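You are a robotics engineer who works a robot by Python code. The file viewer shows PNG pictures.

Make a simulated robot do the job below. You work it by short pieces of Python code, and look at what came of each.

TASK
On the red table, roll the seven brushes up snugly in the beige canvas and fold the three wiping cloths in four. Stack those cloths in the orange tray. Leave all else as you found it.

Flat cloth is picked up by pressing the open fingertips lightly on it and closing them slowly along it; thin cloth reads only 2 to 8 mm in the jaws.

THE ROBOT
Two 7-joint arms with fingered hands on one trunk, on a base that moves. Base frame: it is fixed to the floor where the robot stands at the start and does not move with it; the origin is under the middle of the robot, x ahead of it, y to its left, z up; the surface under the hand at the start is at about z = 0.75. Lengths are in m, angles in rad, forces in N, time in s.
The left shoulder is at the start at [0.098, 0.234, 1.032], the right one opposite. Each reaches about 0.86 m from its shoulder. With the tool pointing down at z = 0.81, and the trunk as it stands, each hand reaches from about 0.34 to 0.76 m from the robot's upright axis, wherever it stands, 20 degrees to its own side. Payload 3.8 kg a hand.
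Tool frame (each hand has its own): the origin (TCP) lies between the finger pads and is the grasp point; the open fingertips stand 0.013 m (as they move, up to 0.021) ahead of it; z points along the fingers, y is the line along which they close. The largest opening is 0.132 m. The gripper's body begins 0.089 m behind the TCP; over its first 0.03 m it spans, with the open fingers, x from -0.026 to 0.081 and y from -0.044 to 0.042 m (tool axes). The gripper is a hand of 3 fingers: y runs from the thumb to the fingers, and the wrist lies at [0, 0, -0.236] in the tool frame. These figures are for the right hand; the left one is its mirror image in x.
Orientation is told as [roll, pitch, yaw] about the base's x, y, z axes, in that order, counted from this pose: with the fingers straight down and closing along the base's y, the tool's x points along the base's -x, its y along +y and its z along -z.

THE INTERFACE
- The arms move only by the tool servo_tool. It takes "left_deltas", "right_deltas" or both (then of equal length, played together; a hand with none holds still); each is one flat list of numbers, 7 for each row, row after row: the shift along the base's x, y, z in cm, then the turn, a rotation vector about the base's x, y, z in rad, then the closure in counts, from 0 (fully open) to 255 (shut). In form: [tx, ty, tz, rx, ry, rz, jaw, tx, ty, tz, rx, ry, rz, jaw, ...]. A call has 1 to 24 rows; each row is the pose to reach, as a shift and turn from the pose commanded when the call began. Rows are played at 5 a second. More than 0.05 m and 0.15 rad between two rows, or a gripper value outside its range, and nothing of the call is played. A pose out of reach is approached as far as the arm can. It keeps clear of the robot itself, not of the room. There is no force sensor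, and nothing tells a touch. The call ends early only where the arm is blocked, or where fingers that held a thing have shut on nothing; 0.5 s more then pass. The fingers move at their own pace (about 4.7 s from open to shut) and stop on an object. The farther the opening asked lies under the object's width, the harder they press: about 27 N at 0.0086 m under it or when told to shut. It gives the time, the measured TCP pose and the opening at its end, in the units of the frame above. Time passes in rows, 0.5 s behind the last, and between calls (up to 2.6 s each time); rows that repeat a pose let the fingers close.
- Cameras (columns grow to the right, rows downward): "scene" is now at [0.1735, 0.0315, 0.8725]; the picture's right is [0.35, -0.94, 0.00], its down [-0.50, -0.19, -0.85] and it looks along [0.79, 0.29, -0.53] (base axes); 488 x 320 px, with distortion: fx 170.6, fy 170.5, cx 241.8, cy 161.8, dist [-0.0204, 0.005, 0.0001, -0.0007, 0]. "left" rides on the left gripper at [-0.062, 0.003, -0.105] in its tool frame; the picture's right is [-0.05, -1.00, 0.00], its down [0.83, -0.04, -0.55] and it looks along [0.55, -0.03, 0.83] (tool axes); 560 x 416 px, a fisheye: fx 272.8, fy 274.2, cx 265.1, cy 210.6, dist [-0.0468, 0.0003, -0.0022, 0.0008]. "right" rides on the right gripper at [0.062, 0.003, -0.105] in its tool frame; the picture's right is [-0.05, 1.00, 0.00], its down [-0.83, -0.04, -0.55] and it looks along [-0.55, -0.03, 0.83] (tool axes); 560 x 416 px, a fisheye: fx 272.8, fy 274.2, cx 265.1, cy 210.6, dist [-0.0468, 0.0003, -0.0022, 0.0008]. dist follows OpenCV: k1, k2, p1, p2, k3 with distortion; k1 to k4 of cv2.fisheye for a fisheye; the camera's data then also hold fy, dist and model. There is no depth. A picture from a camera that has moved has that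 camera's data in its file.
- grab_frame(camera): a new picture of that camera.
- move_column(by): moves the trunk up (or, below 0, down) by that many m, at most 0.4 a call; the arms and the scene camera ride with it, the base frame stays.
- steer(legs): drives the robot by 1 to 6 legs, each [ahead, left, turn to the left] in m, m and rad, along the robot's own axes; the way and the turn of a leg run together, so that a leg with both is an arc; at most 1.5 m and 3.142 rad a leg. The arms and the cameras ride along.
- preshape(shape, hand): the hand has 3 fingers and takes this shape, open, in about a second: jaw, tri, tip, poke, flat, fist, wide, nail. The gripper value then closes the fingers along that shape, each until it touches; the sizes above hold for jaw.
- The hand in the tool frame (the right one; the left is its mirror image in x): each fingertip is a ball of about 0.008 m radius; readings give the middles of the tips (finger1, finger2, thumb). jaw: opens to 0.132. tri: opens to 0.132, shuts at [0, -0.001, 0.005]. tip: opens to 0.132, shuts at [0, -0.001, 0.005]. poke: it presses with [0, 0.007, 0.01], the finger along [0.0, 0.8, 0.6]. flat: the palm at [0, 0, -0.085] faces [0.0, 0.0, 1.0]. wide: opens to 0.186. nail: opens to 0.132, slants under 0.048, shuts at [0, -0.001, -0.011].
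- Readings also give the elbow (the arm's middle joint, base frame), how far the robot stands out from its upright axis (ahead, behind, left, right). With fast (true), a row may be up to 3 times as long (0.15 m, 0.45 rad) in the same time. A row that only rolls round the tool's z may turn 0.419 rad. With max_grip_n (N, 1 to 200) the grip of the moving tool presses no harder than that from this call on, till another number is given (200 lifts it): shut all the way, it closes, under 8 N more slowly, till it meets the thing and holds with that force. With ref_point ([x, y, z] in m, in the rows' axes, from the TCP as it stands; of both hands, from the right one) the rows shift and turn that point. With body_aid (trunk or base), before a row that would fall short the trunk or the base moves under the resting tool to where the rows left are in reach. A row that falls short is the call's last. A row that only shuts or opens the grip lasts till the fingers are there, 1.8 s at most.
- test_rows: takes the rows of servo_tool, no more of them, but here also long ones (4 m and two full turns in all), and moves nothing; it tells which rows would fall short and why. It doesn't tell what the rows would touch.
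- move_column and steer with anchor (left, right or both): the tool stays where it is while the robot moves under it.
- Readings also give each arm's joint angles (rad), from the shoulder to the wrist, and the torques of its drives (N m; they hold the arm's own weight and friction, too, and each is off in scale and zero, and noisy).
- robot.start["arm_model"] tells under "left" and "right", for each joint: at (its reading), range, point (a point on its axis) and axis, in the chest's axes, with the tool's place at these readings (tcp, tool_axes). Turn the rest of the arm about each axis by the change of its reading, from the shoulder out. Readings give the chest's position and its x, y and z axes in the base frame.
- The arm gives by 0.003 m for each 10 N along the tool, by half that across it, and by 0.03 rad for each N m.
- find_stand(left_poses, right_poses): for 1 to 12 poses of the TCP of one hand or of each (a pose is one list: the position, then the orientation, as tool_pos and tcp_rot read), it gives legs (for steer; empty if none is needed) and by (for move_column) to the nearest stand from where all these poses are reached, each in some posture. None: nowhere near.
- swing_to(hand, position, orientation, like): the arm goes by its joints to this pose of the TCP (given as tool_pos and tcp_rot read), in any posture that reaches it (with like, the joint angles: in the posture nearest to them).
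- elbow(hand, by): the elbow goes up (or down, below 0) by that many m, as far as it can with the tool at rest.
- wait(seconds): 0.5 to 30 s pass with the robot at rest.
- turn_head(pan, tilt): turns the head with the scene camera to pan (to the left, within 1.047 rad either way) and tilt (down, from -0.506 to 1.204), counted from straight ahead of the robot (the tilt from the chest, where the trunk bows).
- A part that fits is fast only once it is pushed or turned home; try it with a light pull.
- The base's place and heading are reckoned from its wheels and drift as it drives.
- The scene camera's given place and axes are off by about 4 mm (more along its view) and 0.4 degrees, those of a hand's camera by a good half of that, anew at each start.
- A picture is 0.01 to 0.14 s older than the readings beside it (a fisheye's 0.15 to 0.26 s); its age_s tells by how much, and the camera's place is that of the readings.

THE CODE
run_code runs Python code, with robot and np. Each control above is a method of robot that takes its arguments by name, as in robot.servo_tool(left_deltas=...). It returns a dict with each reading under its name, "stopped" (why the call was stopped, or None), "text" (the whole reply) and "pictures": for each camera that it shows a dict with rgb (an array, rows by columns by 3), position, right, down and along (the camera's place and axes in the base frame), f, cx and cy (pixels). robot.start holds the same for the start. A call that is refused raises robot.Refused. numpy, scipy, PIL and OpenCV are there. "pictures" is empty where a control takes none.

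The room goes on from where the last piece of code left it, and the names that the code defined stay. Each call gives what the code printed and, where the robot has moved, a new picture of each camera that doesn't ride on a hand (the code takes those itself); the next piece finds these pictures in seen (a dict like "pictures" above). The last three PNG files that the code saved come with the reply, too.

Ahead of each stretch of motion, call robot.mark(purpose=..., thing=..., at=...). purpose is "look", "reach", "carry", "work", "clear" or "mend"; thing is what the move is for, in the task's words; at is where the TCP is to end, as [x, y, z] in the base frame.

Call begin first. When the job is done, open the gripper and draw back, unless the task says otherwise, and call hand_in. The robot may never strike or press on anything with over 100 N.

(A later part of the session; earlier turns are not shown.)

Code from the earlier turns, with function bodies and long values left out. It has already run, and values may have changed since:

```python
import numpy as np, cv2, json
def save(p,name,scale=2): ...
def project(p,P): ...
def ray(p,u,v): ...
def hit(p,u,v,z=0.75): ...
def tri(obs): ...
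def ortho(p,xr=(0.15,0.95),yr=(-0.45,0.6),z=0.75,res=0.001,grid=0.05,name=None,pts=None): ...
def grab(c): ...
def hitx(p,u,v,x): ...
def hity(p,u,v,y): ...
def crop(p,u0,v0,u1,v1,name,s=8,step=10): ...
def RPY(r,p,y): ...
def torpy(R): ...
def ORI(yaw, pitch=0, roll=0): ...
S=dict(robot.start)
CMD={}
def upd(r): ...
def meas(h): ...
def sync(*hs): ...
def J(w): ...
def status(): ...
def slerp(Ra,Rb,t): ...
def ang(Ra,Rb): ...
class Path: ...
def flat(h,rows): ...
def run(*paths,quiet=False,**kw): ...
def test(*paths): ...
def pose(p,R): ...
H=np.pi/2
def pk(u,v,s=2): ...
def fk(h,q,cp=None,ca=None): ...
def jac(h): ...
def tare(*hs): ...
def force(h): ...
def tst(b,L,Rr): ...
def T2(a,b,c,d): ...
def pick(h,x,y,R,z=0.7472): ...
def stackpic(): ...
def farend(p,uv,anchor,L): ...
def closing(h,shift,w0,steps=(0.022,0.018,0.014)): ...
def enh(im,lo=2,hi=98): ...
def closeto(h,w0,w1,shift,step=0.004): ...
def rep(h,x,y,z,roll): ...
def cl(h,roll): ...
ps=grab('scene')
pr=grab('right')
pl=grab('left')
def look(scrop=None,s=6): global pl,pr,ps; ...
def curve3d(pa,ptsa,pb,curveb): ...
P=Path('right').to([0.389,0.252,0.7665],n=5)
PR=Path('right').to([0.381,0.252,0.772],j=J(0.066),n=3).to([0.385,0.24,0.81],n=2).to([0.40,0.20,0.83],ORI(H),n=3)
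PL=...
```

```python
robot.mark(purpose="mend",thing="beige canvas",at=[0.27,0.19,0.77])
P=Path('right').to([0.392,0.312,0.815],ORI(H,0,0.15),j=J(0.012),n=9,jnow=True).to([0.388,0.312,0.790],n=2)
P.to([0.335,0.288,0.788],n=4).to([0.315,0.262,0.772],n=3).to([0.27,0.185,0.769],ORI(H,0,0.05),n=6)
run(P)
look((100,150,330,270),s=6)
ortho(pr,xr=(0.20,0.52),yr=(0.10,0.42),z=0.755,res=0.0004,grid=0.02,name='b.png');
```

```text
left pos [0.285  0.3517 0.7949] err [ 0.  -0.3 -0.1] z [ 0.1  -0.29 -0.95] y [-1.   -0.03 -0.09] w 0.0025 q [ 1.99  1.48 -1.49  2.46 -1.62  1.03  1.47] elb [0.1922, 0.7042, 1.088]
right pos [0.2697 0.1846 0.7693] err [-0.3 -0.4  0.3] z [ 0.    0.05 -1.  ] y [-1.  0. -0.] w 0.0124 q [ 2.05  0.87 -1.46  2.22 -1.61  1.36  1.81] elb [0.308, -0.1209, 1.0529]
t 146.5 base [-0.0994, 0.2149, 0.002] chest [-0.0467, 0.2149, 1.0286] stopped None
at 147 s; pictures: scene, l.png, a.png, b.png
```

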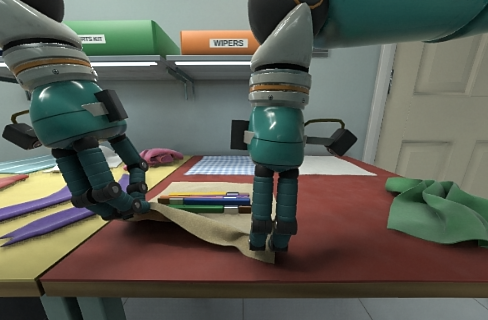

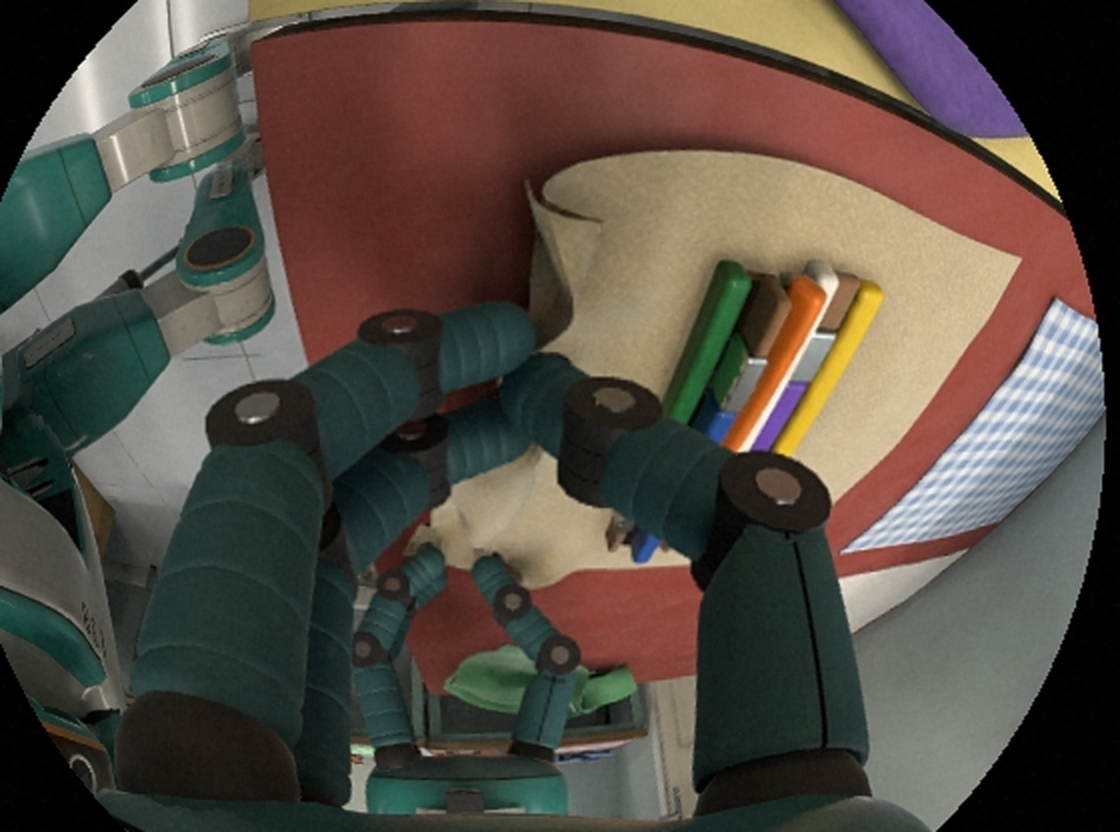

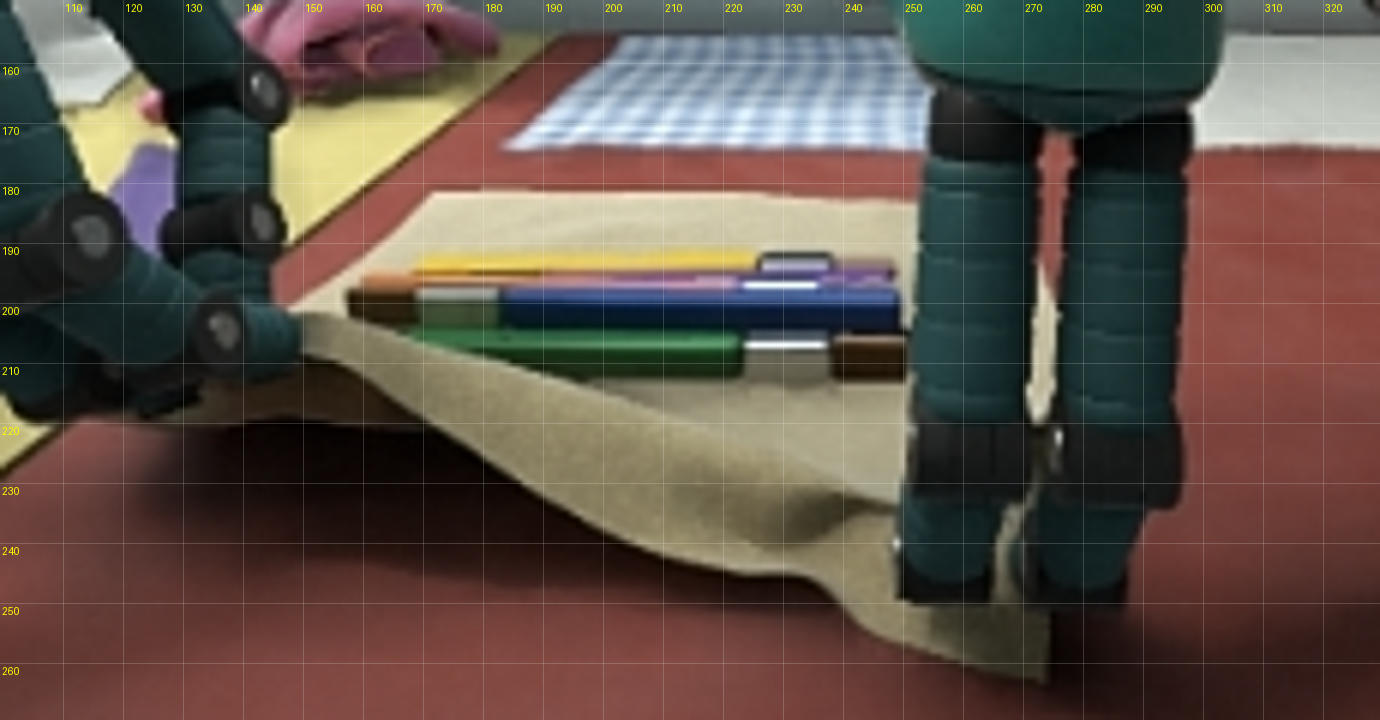

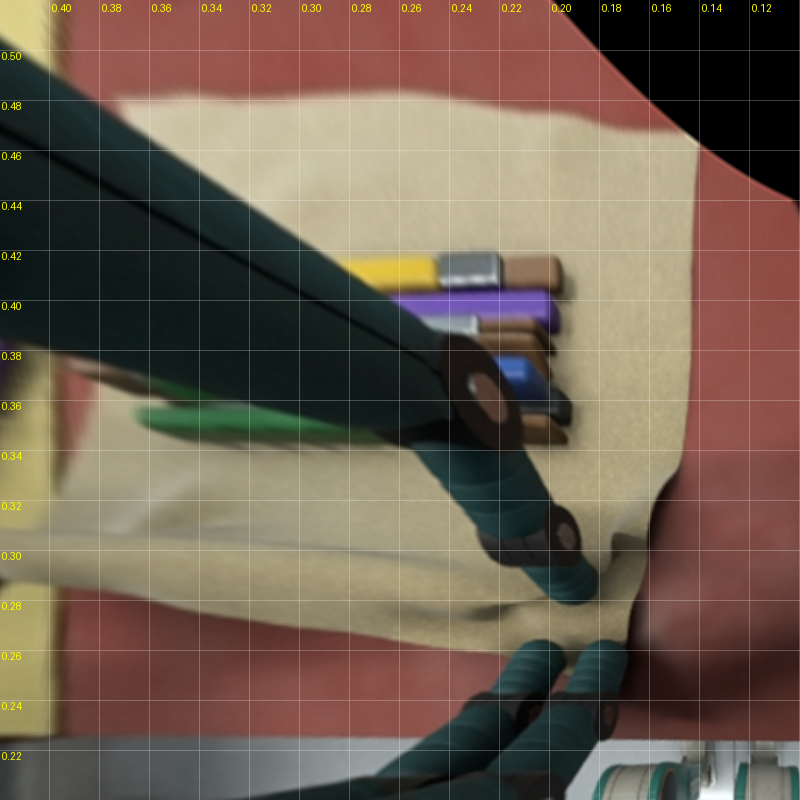

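```python
robot.mark(purpose="mend",thing="seven brushes",at=[0.39,0.26,0.79])
run(Path('right').to([0.385,0.25,0.82],ORI(H),n=6,via=[[0.28,0.19,0.83]]),quiet=True)
r=robot.preshape(shape='nail',hand='right'); upd(r); CMD['right'][2]=0
look()
ortho(pr,xr=(0.22,0.52),yr=(0.12,0.42),z=0.759,res=0.0003,grid=0.01,name='b.png'); crop(pl,320,110,460,250,'a.png',s=7)
```

```text
at 149 s; pictures: scene, l.png, b.png, a.png
```

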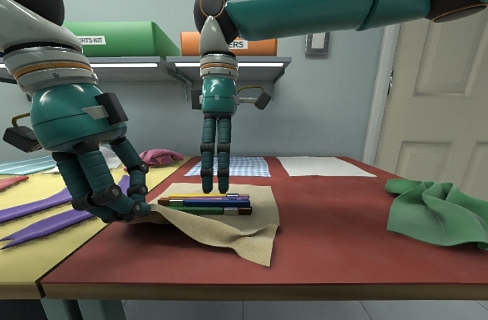

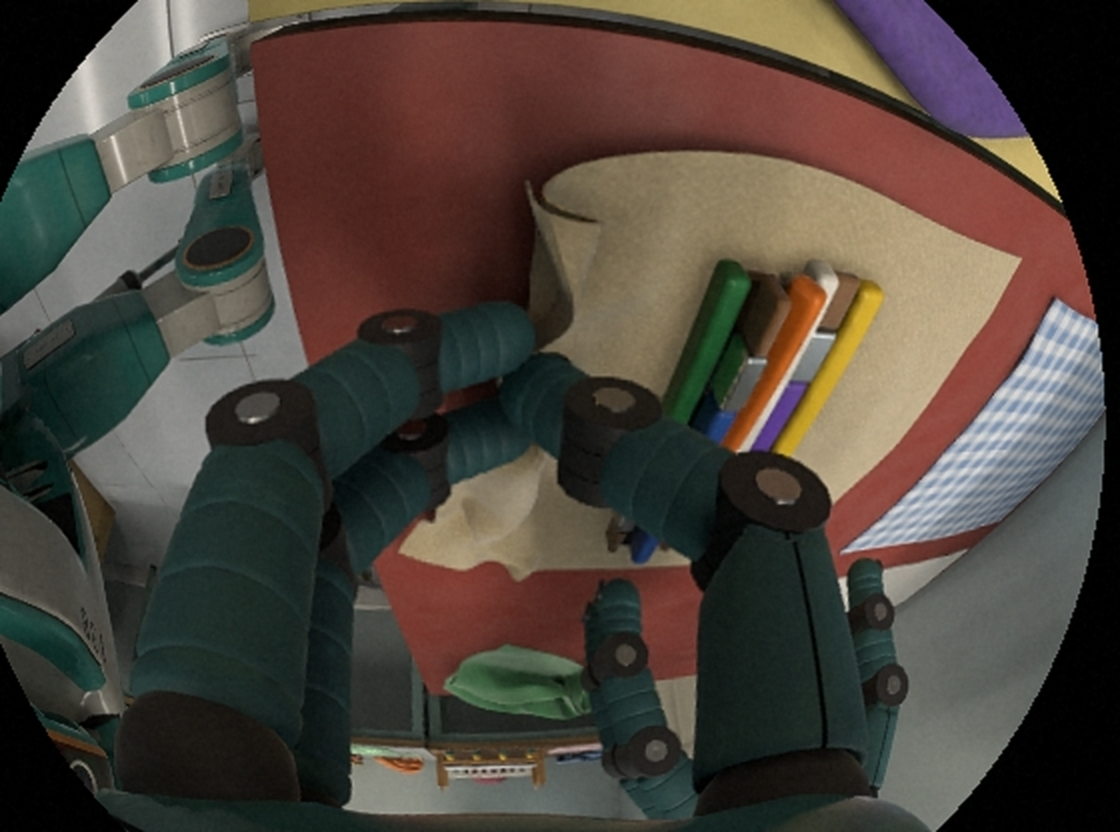

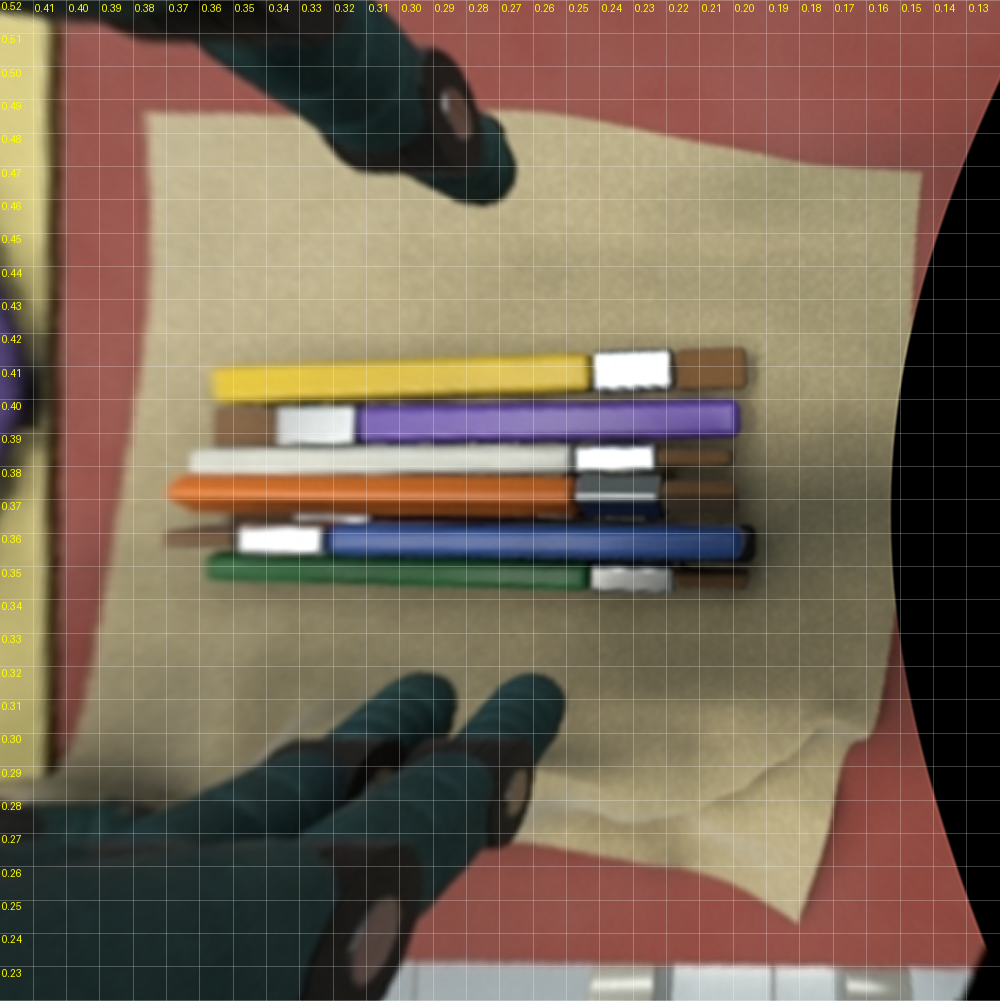

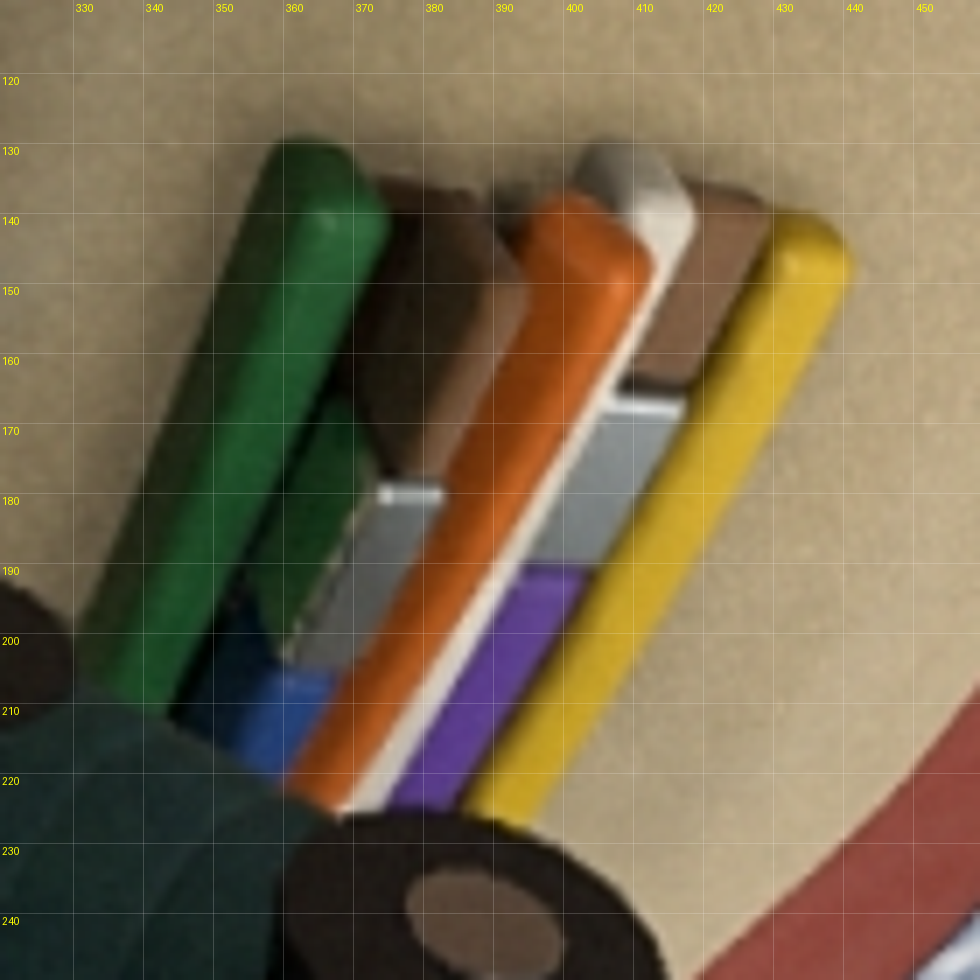

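```python
def tips(h):
    p,R=meas(h); return (p+np.array(S[h+'_fingertips'])@R.T).round(4)
Rr=ORI(H,0.15,0.05); th=np.array([0,-0.075,0.004])
def at(X,R,t): return np.array(X)-R@t
P=Path('right').to(at([0.407,0.275,0.785],Rr,th),Rr,n=4).to(at([0.407,0.275,0.771],Rr,th),n=2)
test(P); run(P); tare('right')
run(Path('right').to(at([0.407,0.275,0.7655],Rr,th),n=2)); print(force('right').round(1),tips('right'))
look()
```

```text
every row is in reach
right fingertips at the last pose, as now bent (base frame): [[0.262, 0.262, 0.79], [0.262, 0.286, 0.792], [0.404, 0.275, 0.771]]
left pos [0.285  0.3518 0.7949] err [ 0.  -0.2 -0.1] z [ 0.1  -0.29 -0.95] y [-1.   -0.03 -0.09] w 0.0025 q [ 1.98  1.47 -1.5   2.46 -1.64  1.02  1.47] elb [0.192, 0.7042, 1.09]
right pos [0.3328 0.2742 0.7864] err [-0.6 -0.   0.3] z [-0.15  0.05 -0.99] y [-0.99 -0.01  0.15] w 0.1314 q [ 2.08  0.59 -1.4   1.66 -1.39  1.44  1.5 ] elb [0.324, -0.0321, 1.0448]
t 150.9 base [-0.0994, 0.2149, 0.002] chest [-0.0469, 0.2151, 1.0315] stopped None
left pos [0.2849 0.3517 0.795 ] err [-0.1 -0.3  0. ] z [ 0.1  -0.29 -0.95] y [-1.   -0.03 -0.09] w 0.0025 q [ 1.98  1.47 -1.5   2.46 -1.64  1.02  1.47] elb [0.192, 0.7042, 1.09]
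right pos [0.3337 0.2741 0.7812] err [ 0.3 -0.1  0.6] z [-0.15  0.05 -0.99] y [-0.99 -0.01  0.15] w 0.1312 q [ 2.07  0.58 -1.4   1.65 -1.4   1.44  1.5 ] elb [0.3241, -0.0308, 1.0422]
t 151.6 base [-0.0994, 0.2149, 0.002] chest [-0.047, 0.2151, 1.0316] stopped None
[0.  0.8 0. ] [[0.2595 0.2622 0.7868]
 [0.26   0.2856 0.7869]
 [0.4067 0.2743 0.7667]]
at 152 s; pictures: scene, r.png, l.png
```

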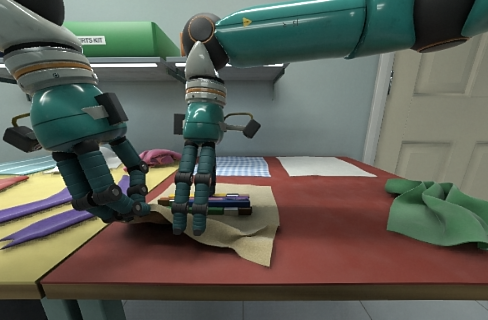

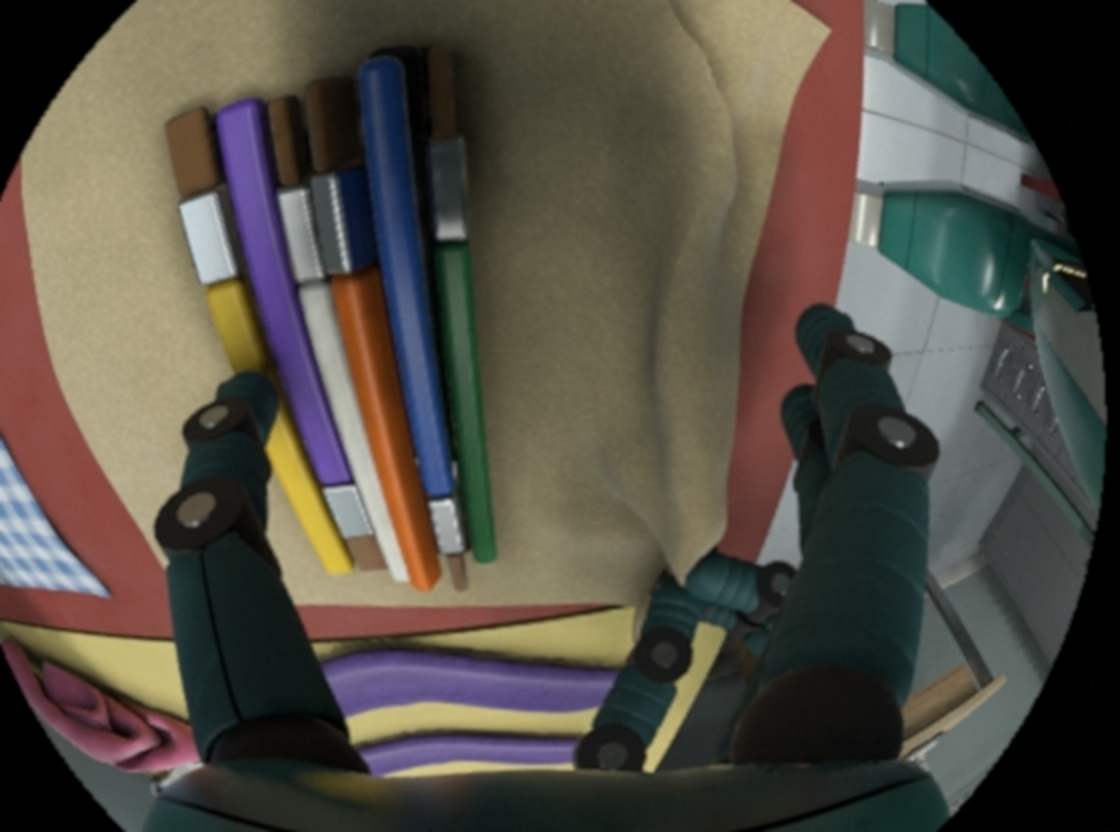

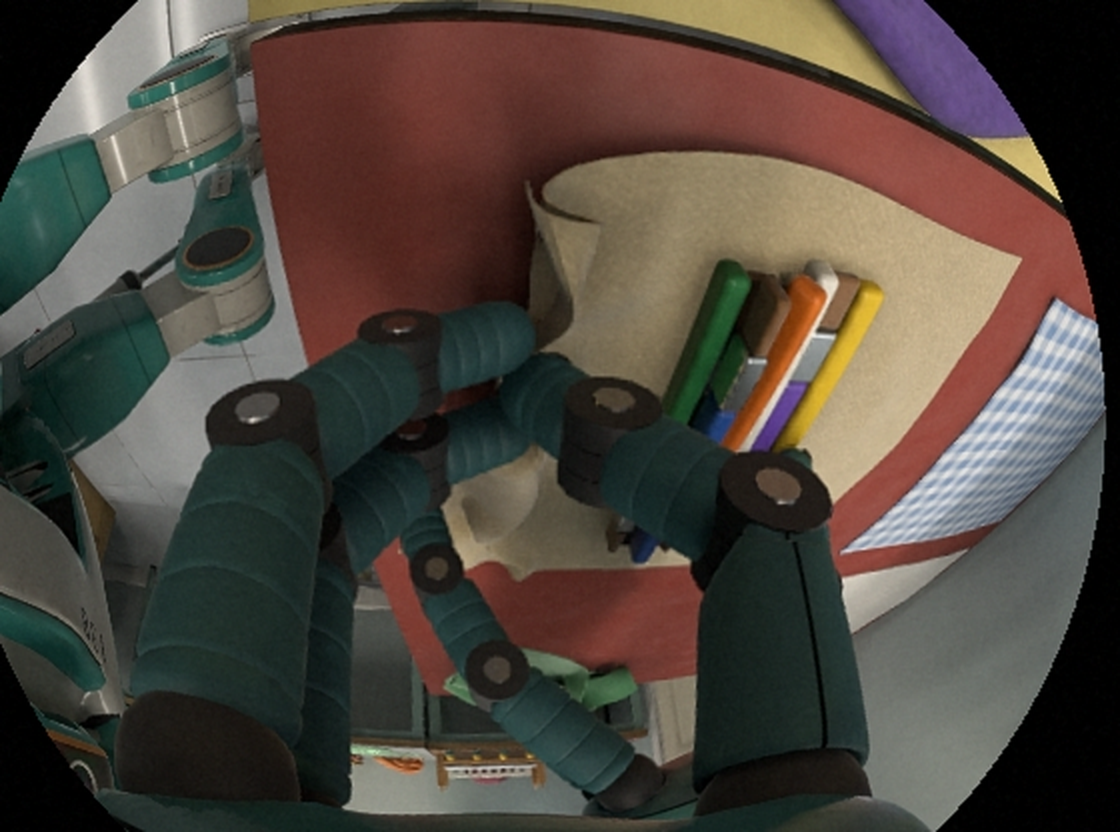

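```python
run(Path('right').to(d=[0,0,-0.001],n=1).to(d=[0.05,0,0],n=7)); print(force('right').round(1),tips('right'))
look(); ortho(pr,xr=(0.22,0.52),yr=(0.12,0.42),z=0.757,res=0.0003,grid=0.01,name='b.png');
```

```text
left pos [0.285  0.3518 0.7949] err [ 0.  -0.2 -0.1] z [ 0.1  -0.29 -0.95] y [-1.   -0.03 -0.09] w 0.0025 q [ 1.98  1.47 -1.5   2.46 -1.64  1.02  1.47] elb [0.192, 0.7042, 1.09]
right pos [0.383  0.2739 0.7793] err [-0.4 -0.3 -0.3] z [-0.15  0.05 -0.99] y [-0.99 -0.01  0.15] w 0.1312 q [ 2.07  0.55 -1.4   1.44 -1.39  1.47  1.33] elb [0.324, -0.0201, 1.0381]
t 153.5 base [-0.0994, 0.2149, 0.002] chest [-0.0469, 0.2151, 1.0316] stopped None
[-0.2  0.5 -1.8] [[0.3088 0.262  0.7851]
 [0.3093 0.2854 0.7852]
 [0.4559 0.2741 0.7646]]
at 154 s; pictures: scene, r.png, l.png, b.png
```

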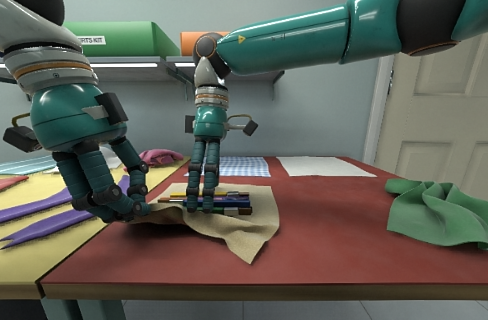

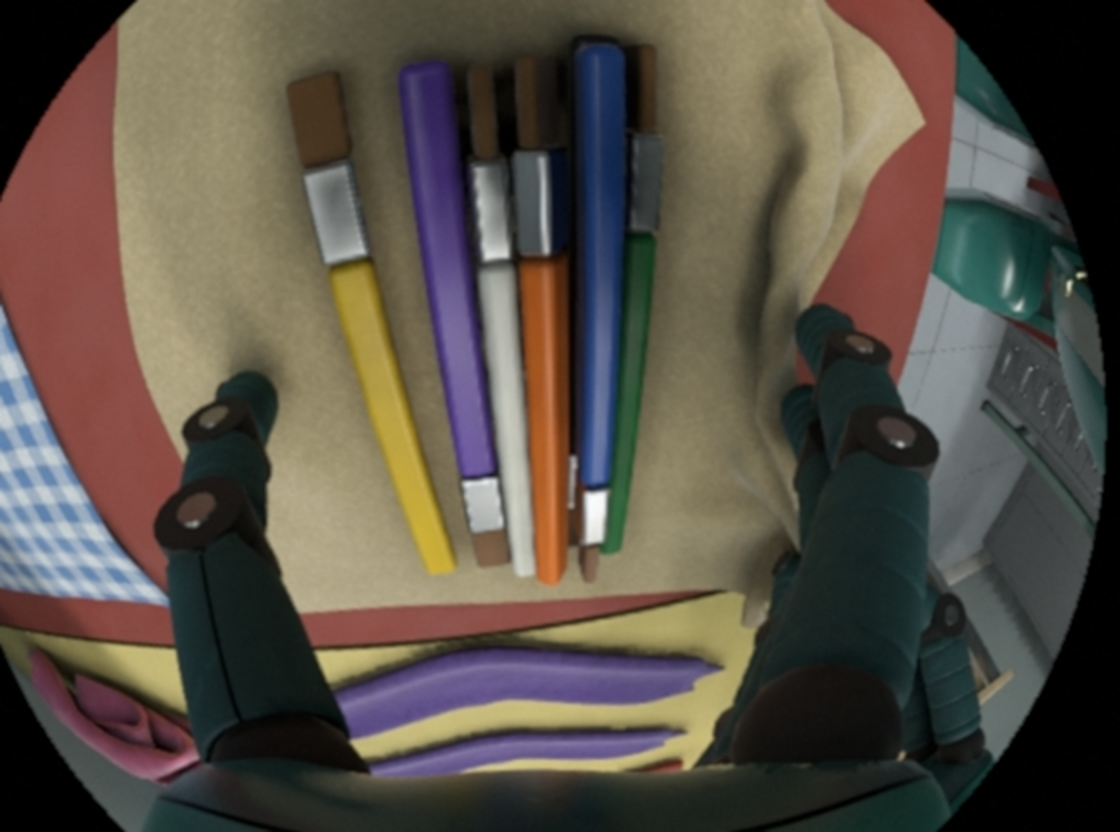

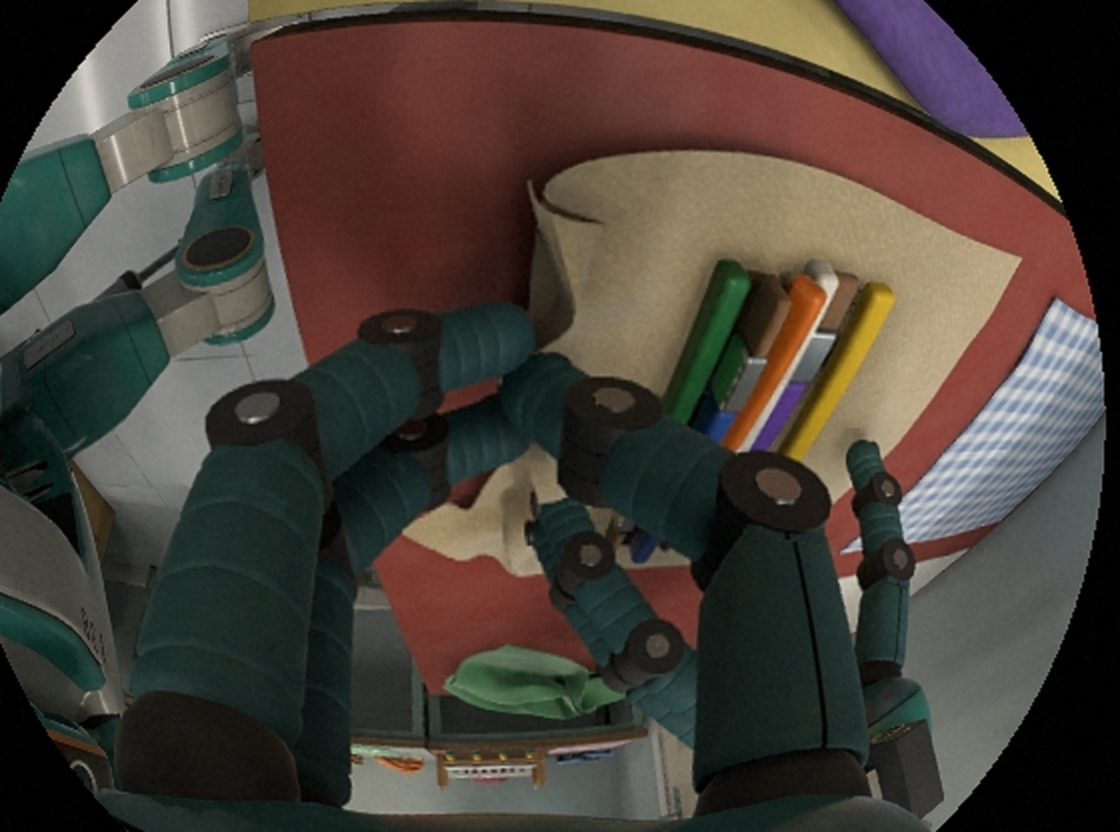

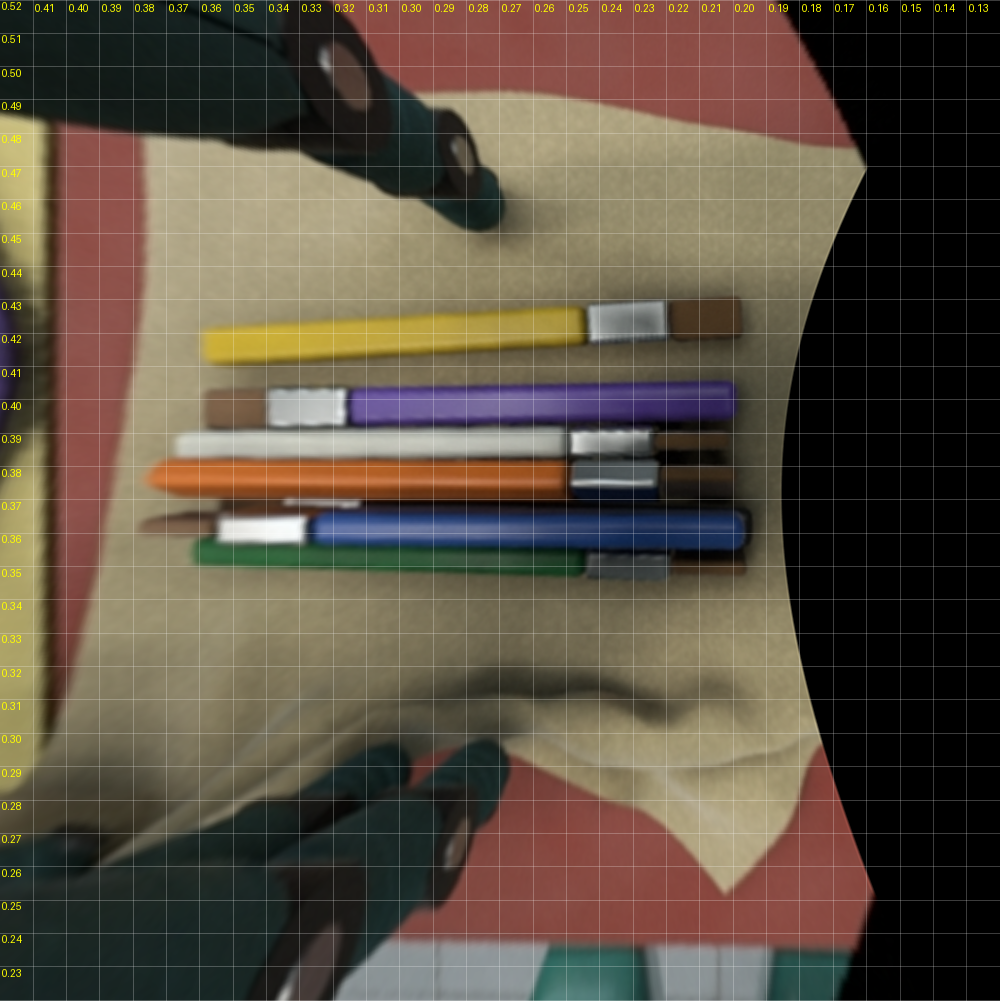

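```python
pr=grab('right'); print(pr['position'],pr['age_s']); ortho(pr,xr=(0.22,0.52),yr=(0.12,0.42),z=0.757,res=0.0003,grid=0.01,name='b.png');
```

```text
[0.3962 0.2058 0.8812] 0.23
at 154 s; pictures: b.png
```

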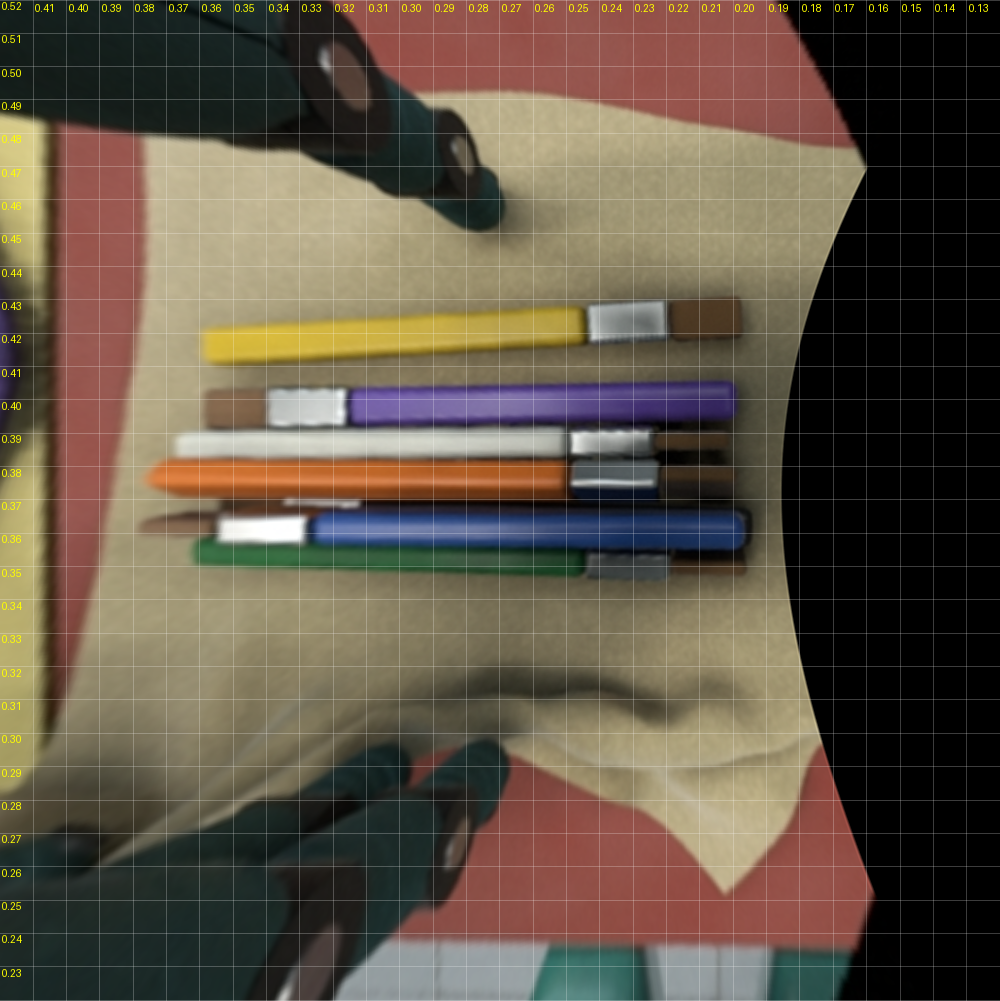

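```python
th=np.array([0,-0.075,0.004]); A=lambda x,z: at([x,0.277,z],Rr,th)
P=Path('right').to(A(0.44,0.774),n=1).to(A(0.41,0.774),n=2).to(A(0.41,0.7638),n=3).to(A(0.418,0.7615),n=2).to(A(0.45,0.7615),n=5)
P.to(A(0.44,0.775),n=2).to(A(0.401,0.775),n=2).to(A(0.401,0.7635),n=3)
run(P,quiet=True); print(tips('right')); pa=grab('right')
run(Path('right').to(A(0.429,0.7635),n=6)); print(tips('right'))
pr=grab('right'); ortho(pa,xr=(0.28,0.52),yr=(0.12,0.42),z=0.757,res=0.0003,grid=0.01,name='a.png'); ortho(pr,xr=(0.28,0.52),yr=(0.12,0.42),z=0.757,res=0.0003,grid=0.01,name='b.png');
```

```text
[[0.2531 0.2642 0.7847]
 [0.2535 0.2876 0.7848]
 [0.4021 0.2768 0.7663]]
left pos [0.285  0.3518 0.795 ] err [ 0.  -0.2  0. ] z [ 0.1  -0.29 -0.95] y [-1.   -0.03 -0.09] w 0.0025 q [ 1.98  1.47 -1.5   2.46 -1.64  1.02  1.47] elb [0.192, 0.7042, 1.09]
right pos [0.3553 0.2762 0.7791] err [-0.1 -0.   0.5] z [-0.15  0.05 -0.99] y [-0.99 -0.01  0.15] w 0.1309 q [ 2.06  0.56 -1.39  1.56 -1.41  1.46  1.43] elb [0.3239, -0.026, 1.037]
t 159.9 base [-0.0994, 0.2149, 0.002] chest [-0.0469, 0.2151, 1.0316] stopped None
[[0.2811 0.2643 0.7848]
 [0.2816 0.2877 0.7849]
 [0.4282 0.2768 0.7642]]
at 160 s; pictures: scene, a.png, b.png
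```

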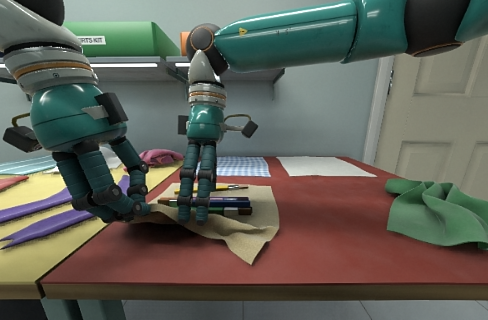

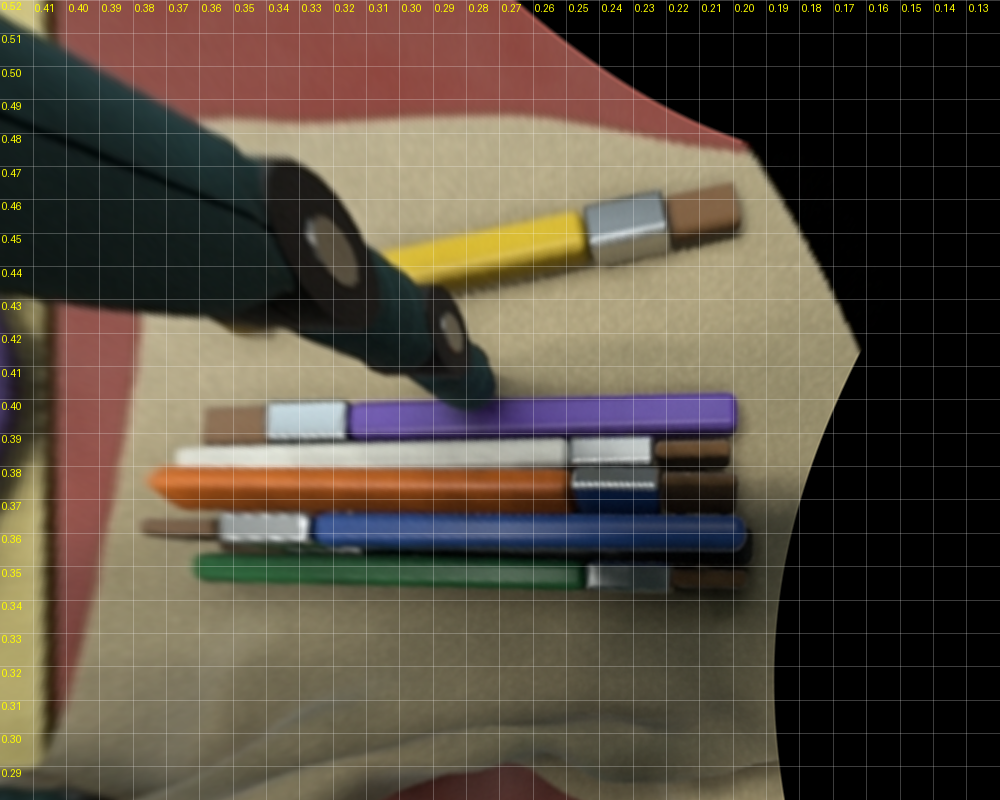

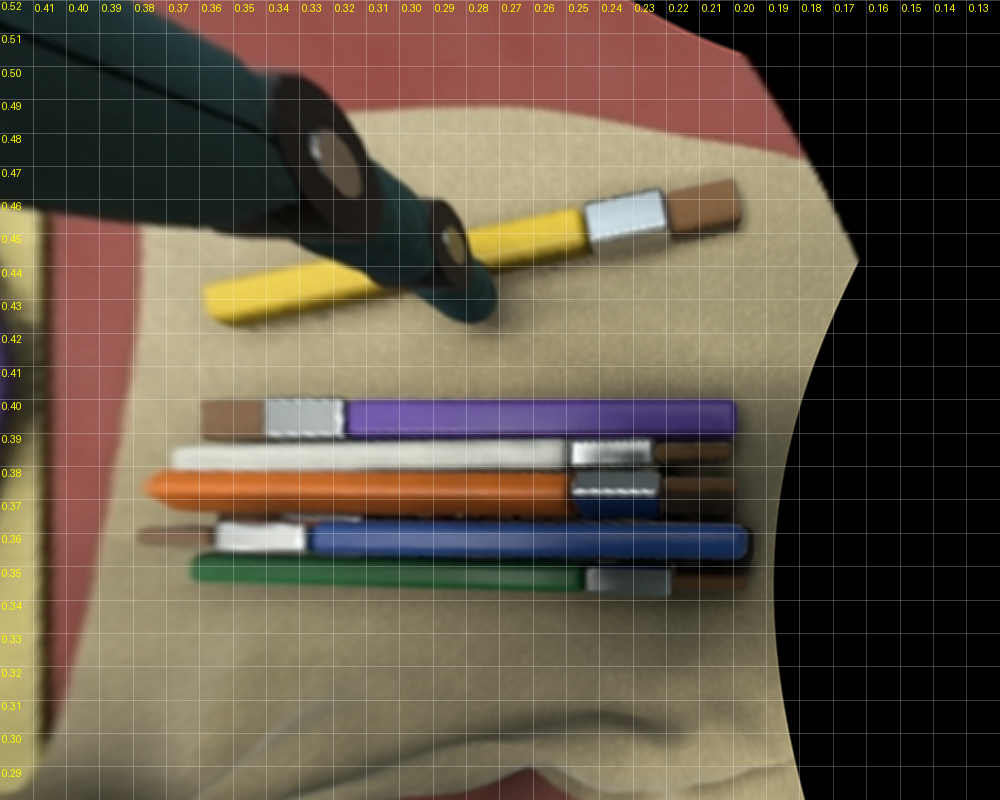

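```python
P=Path('right').to(A(0.425,0.775),n=1).to(A(0.3948,0.775),n=2).to(A(0.3948,0.7635),n=3).to(A(0.419,0.7628),n=6)
run(P); print(tips('right'))
pr=grab('right'); ortho(pr,xr=(0.28,0.52),yr=(0.12,0.42),z=0.757,res=0.0003,grid=0.01,name='b.png');
```

```text
left pos [0.285  0.3517 0.7949] err [ 0.  -0.3 -0.1] z [ 0.1  -0.29 -0.95] y [-1.   -0.03 -0.09] w 0.0025 q [ 1.99  1.47 -1.49  2.46 -1.63  1.02  1.47] elb [0.1921, 0.7041, 1.0889]
right pos [0.3455 0.276  0.7777] err [ 0.1 -0.2 -0.2] z [-0.15  0.05 -0.99] y [-0.99 -0.01  0.15] w 0.1318 q [ 2.08  0.57 -1.41  1.6  -1.4   1.44  1.46] elb [0.324, -0.028, 1.04]
t 162.6 base [-0.0994, 0.2149, 0.002] chest [-0.0468, 0.215, 1.0302] stopped None
[[0.2713 0.2641 0.7834]
 [0.2718 0.2875 0.7835]
 [0.4184 0.2766 0.7628]]
at 163 s; pictures: scene, b.png
```

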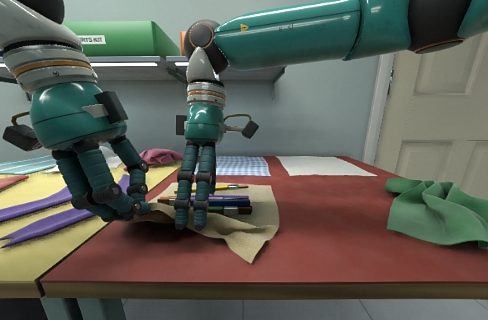

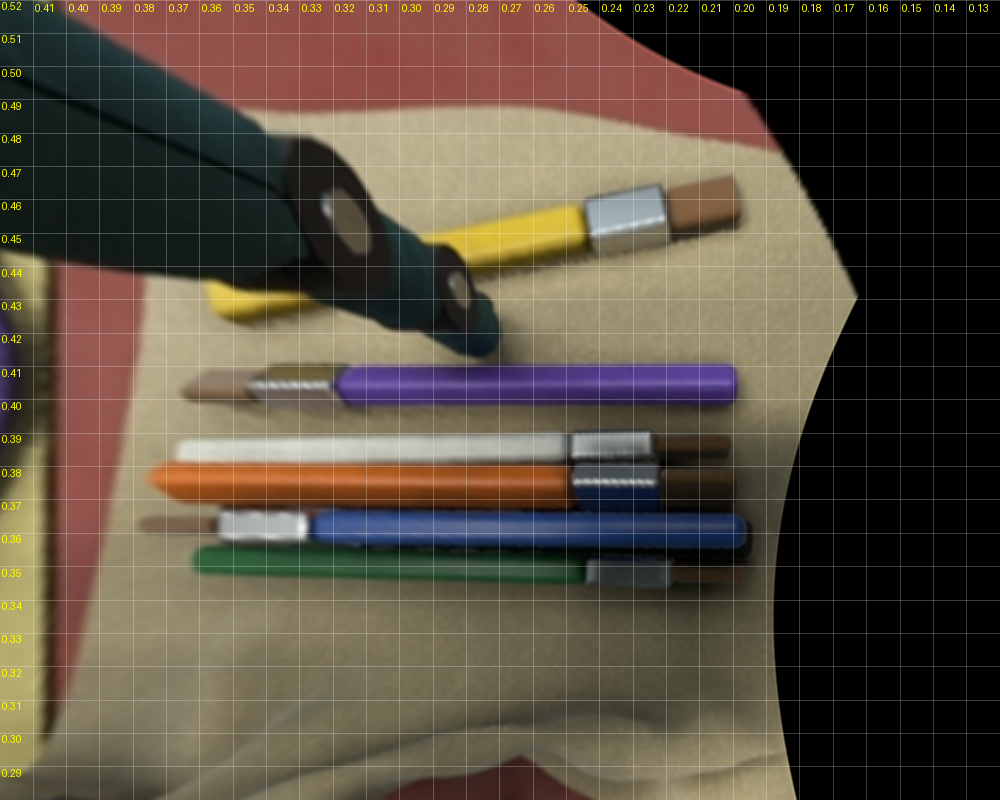

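```python
A=lambda x,z: at([x,0.284,z],Rr,th)
P=Path('right').to(A(0.425,0.7612),n=1).to(A(0.455,0.7612),n=4).to(A(0.44,0.78),n=2).to(A(0.397,0.78),n=2).to(A(0.397,0.768),n=2).to(A(0.405,0.7625),n=2).to(A(0.418,0.7612),n=3).to(A(0.412,0.785),n=2)
run(P)
pr=grab('right'); ortho(pr,xr=(0.28,0.52),yr=(0.12,0.42),z=0.757,res=0.0003,grid=0.01,name='b.png');
```

```text
left pos [0.285  0.3517 0.7949] err [ 0.  -0.3 -0.1] z [ 0.1  -0.29 -0.95] y [-1.   -0.03 -0.09] w 0.0025 q [ 1.99  1.47 -1.49  2.46 -1.63  1.02  1.47] elb [0.1921, 0.7041, 1.0889]
right pos [0.3386 0.2829 0.8004] err [ 0.2 -0.3  0.3] z [-0.15  0.05 -0.99] y [-0.99 -0.01  0.15] w 0.1318 q [ 2.11  0.56 -1.38  1.61 -1.37  1.47  1.49] elb [0.3243, -0.0227, 1.051]
t 166.5 base [-0.0994, 0.2149, 0.002] chest [-0.0468, 0.215, 1.0302] stopped None
at 167 s; pictures: scene, b.png
```

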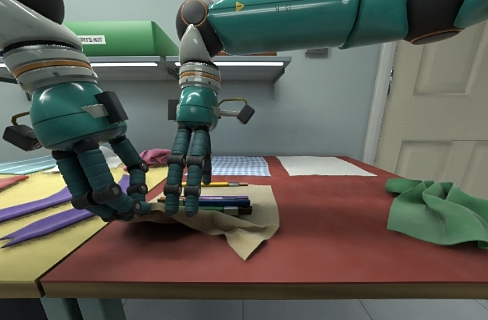

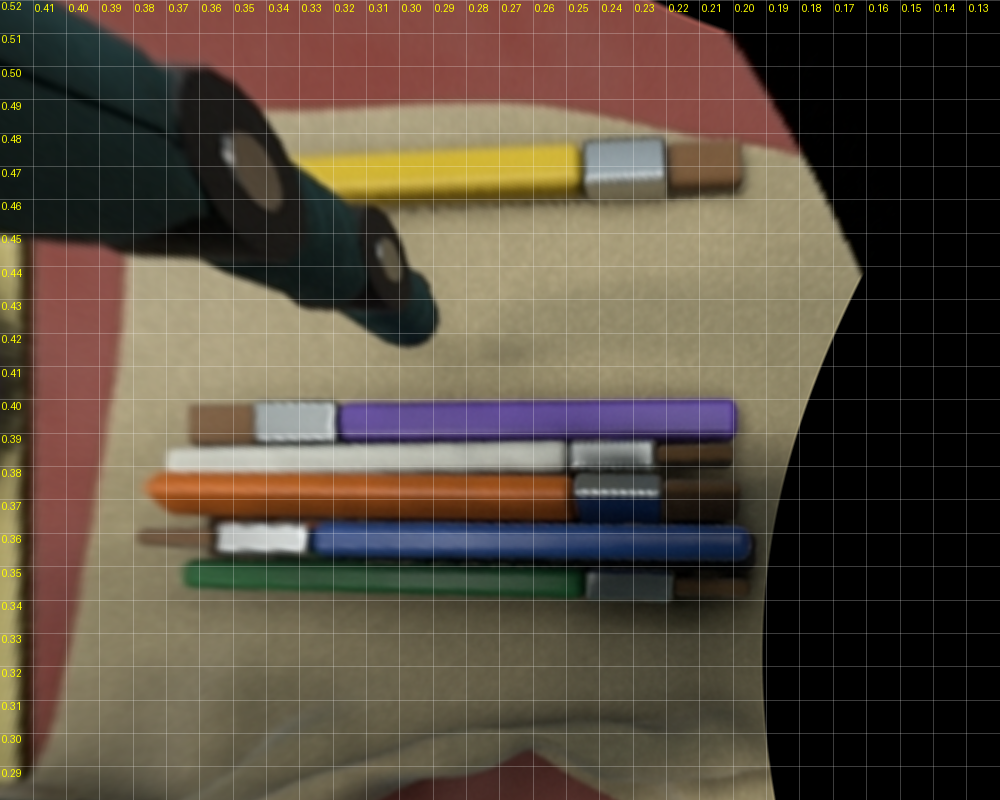

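```python
robot.mark(purpose="mend",thing="yellow brush",at=[0.4695,0.265,0.75])
run(Path('right').to([0.42,0.265,0.80],ORI(H+0.04),j=J(0.021),n=12,jnow=True).to([0.4695,0.265,0.768],n=8,via=[[0.4695,0.265,0.80]]))
pr=grab('right'); ortho(pr,xr=(0.38,0.52),yr=(0.16,0.40),z=0.757,res=0.00025,grid=0.01,name='b.png');
```

```text
left pos [0.285  0.3517 0.7949] err [ 0.  -0.3 -0.1] z [ 0.1  -0.29 -0.95] y [-1.   -0.03 -0.09] w 0.0025 q [ 1.99  1.47 -1.49  2.46 -1.63  1.02  1.47] elb [0.1921, 0.7041, 1.0889]
right pos [0.4694 0.2642 0.7677] err [-0.1 -0.8 -0.3] z [-0. -0. -1.] y [-1.   -0.04  0.  ] w 0.0211 q [ 2.09  0.47 -1.44  1.17 -1.51  1.46  1.12] elb [0.324, 0.007, 1.036]
t 170.9 base [-0.0994, 0.2149, 0.002] chest [-0.0467, 0.215, 1.0302] stopped None
at 171 s; pictures: scene, b.png
```

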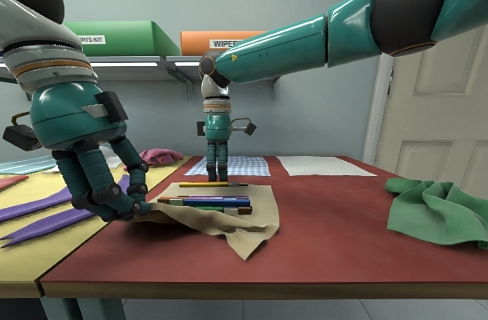

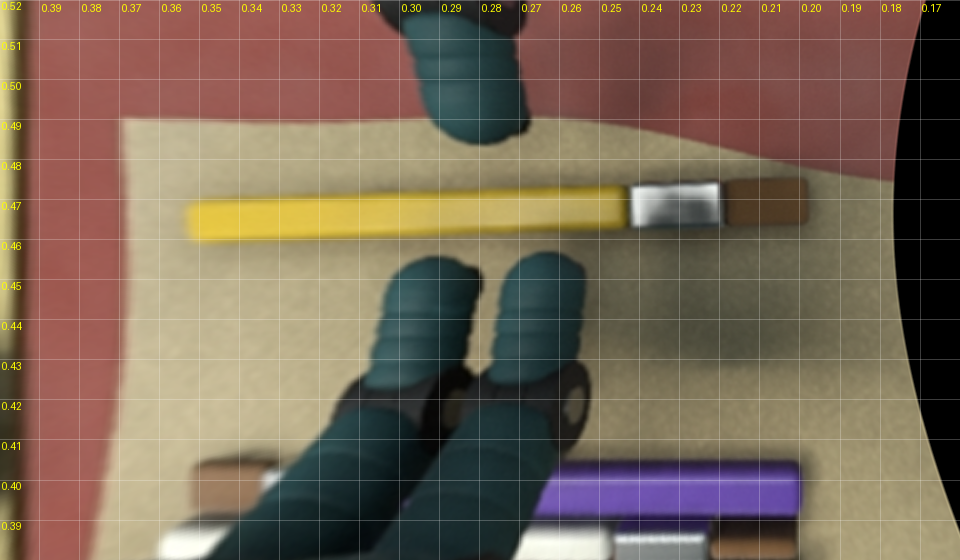

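```python
pick('right',0.4678,0.265,ORI(H+0.04),z=0.7485)
run(Path('right').to(d=[0,0,0.016],n=2).to([0.374,0.267,0.777],ORI(H-0.005),n=5,via=[[0.45,0.265,0.785]]))
pr=stackpic()
```

```text
down [0.4677, 0.265, 0.7482]
shut 0.0076 [[0.0119, 0.0113, -0.0108], [-0.0122, 0.0111, -0.0096], [0.0009, -0.0146, -0.0125]]
left pos [0.285  0.3517 0.7949] err [ 0.  -0.3 -0.1] z [ 0.1  -0.29 -0.95] y [-1.   -0.03 -0.09] w 0.0025 q [ 1.98  1.47 -1.49  2.46 -1.63  1.02  1.47] elb [0.1919, 0.704, 1.0899]
right pos [0.3736 0.2666 0.7775] err [-0.4 -0.4  0.5] z [-0. -0. -1.] y [-1.  0.  0.] w 0.0074 q [ 2.11  0.57 -1.45  1.62 -1.52  1.44  1.5 ] elb [0.324, -0.0251, 1.053]
t 175.3 base [-0.0994, 0.2149, 0.002] chest [-0.0471, 0.215, 1.0311] stopped None
at 175 s; pictures: scene, r.png, b.png
```

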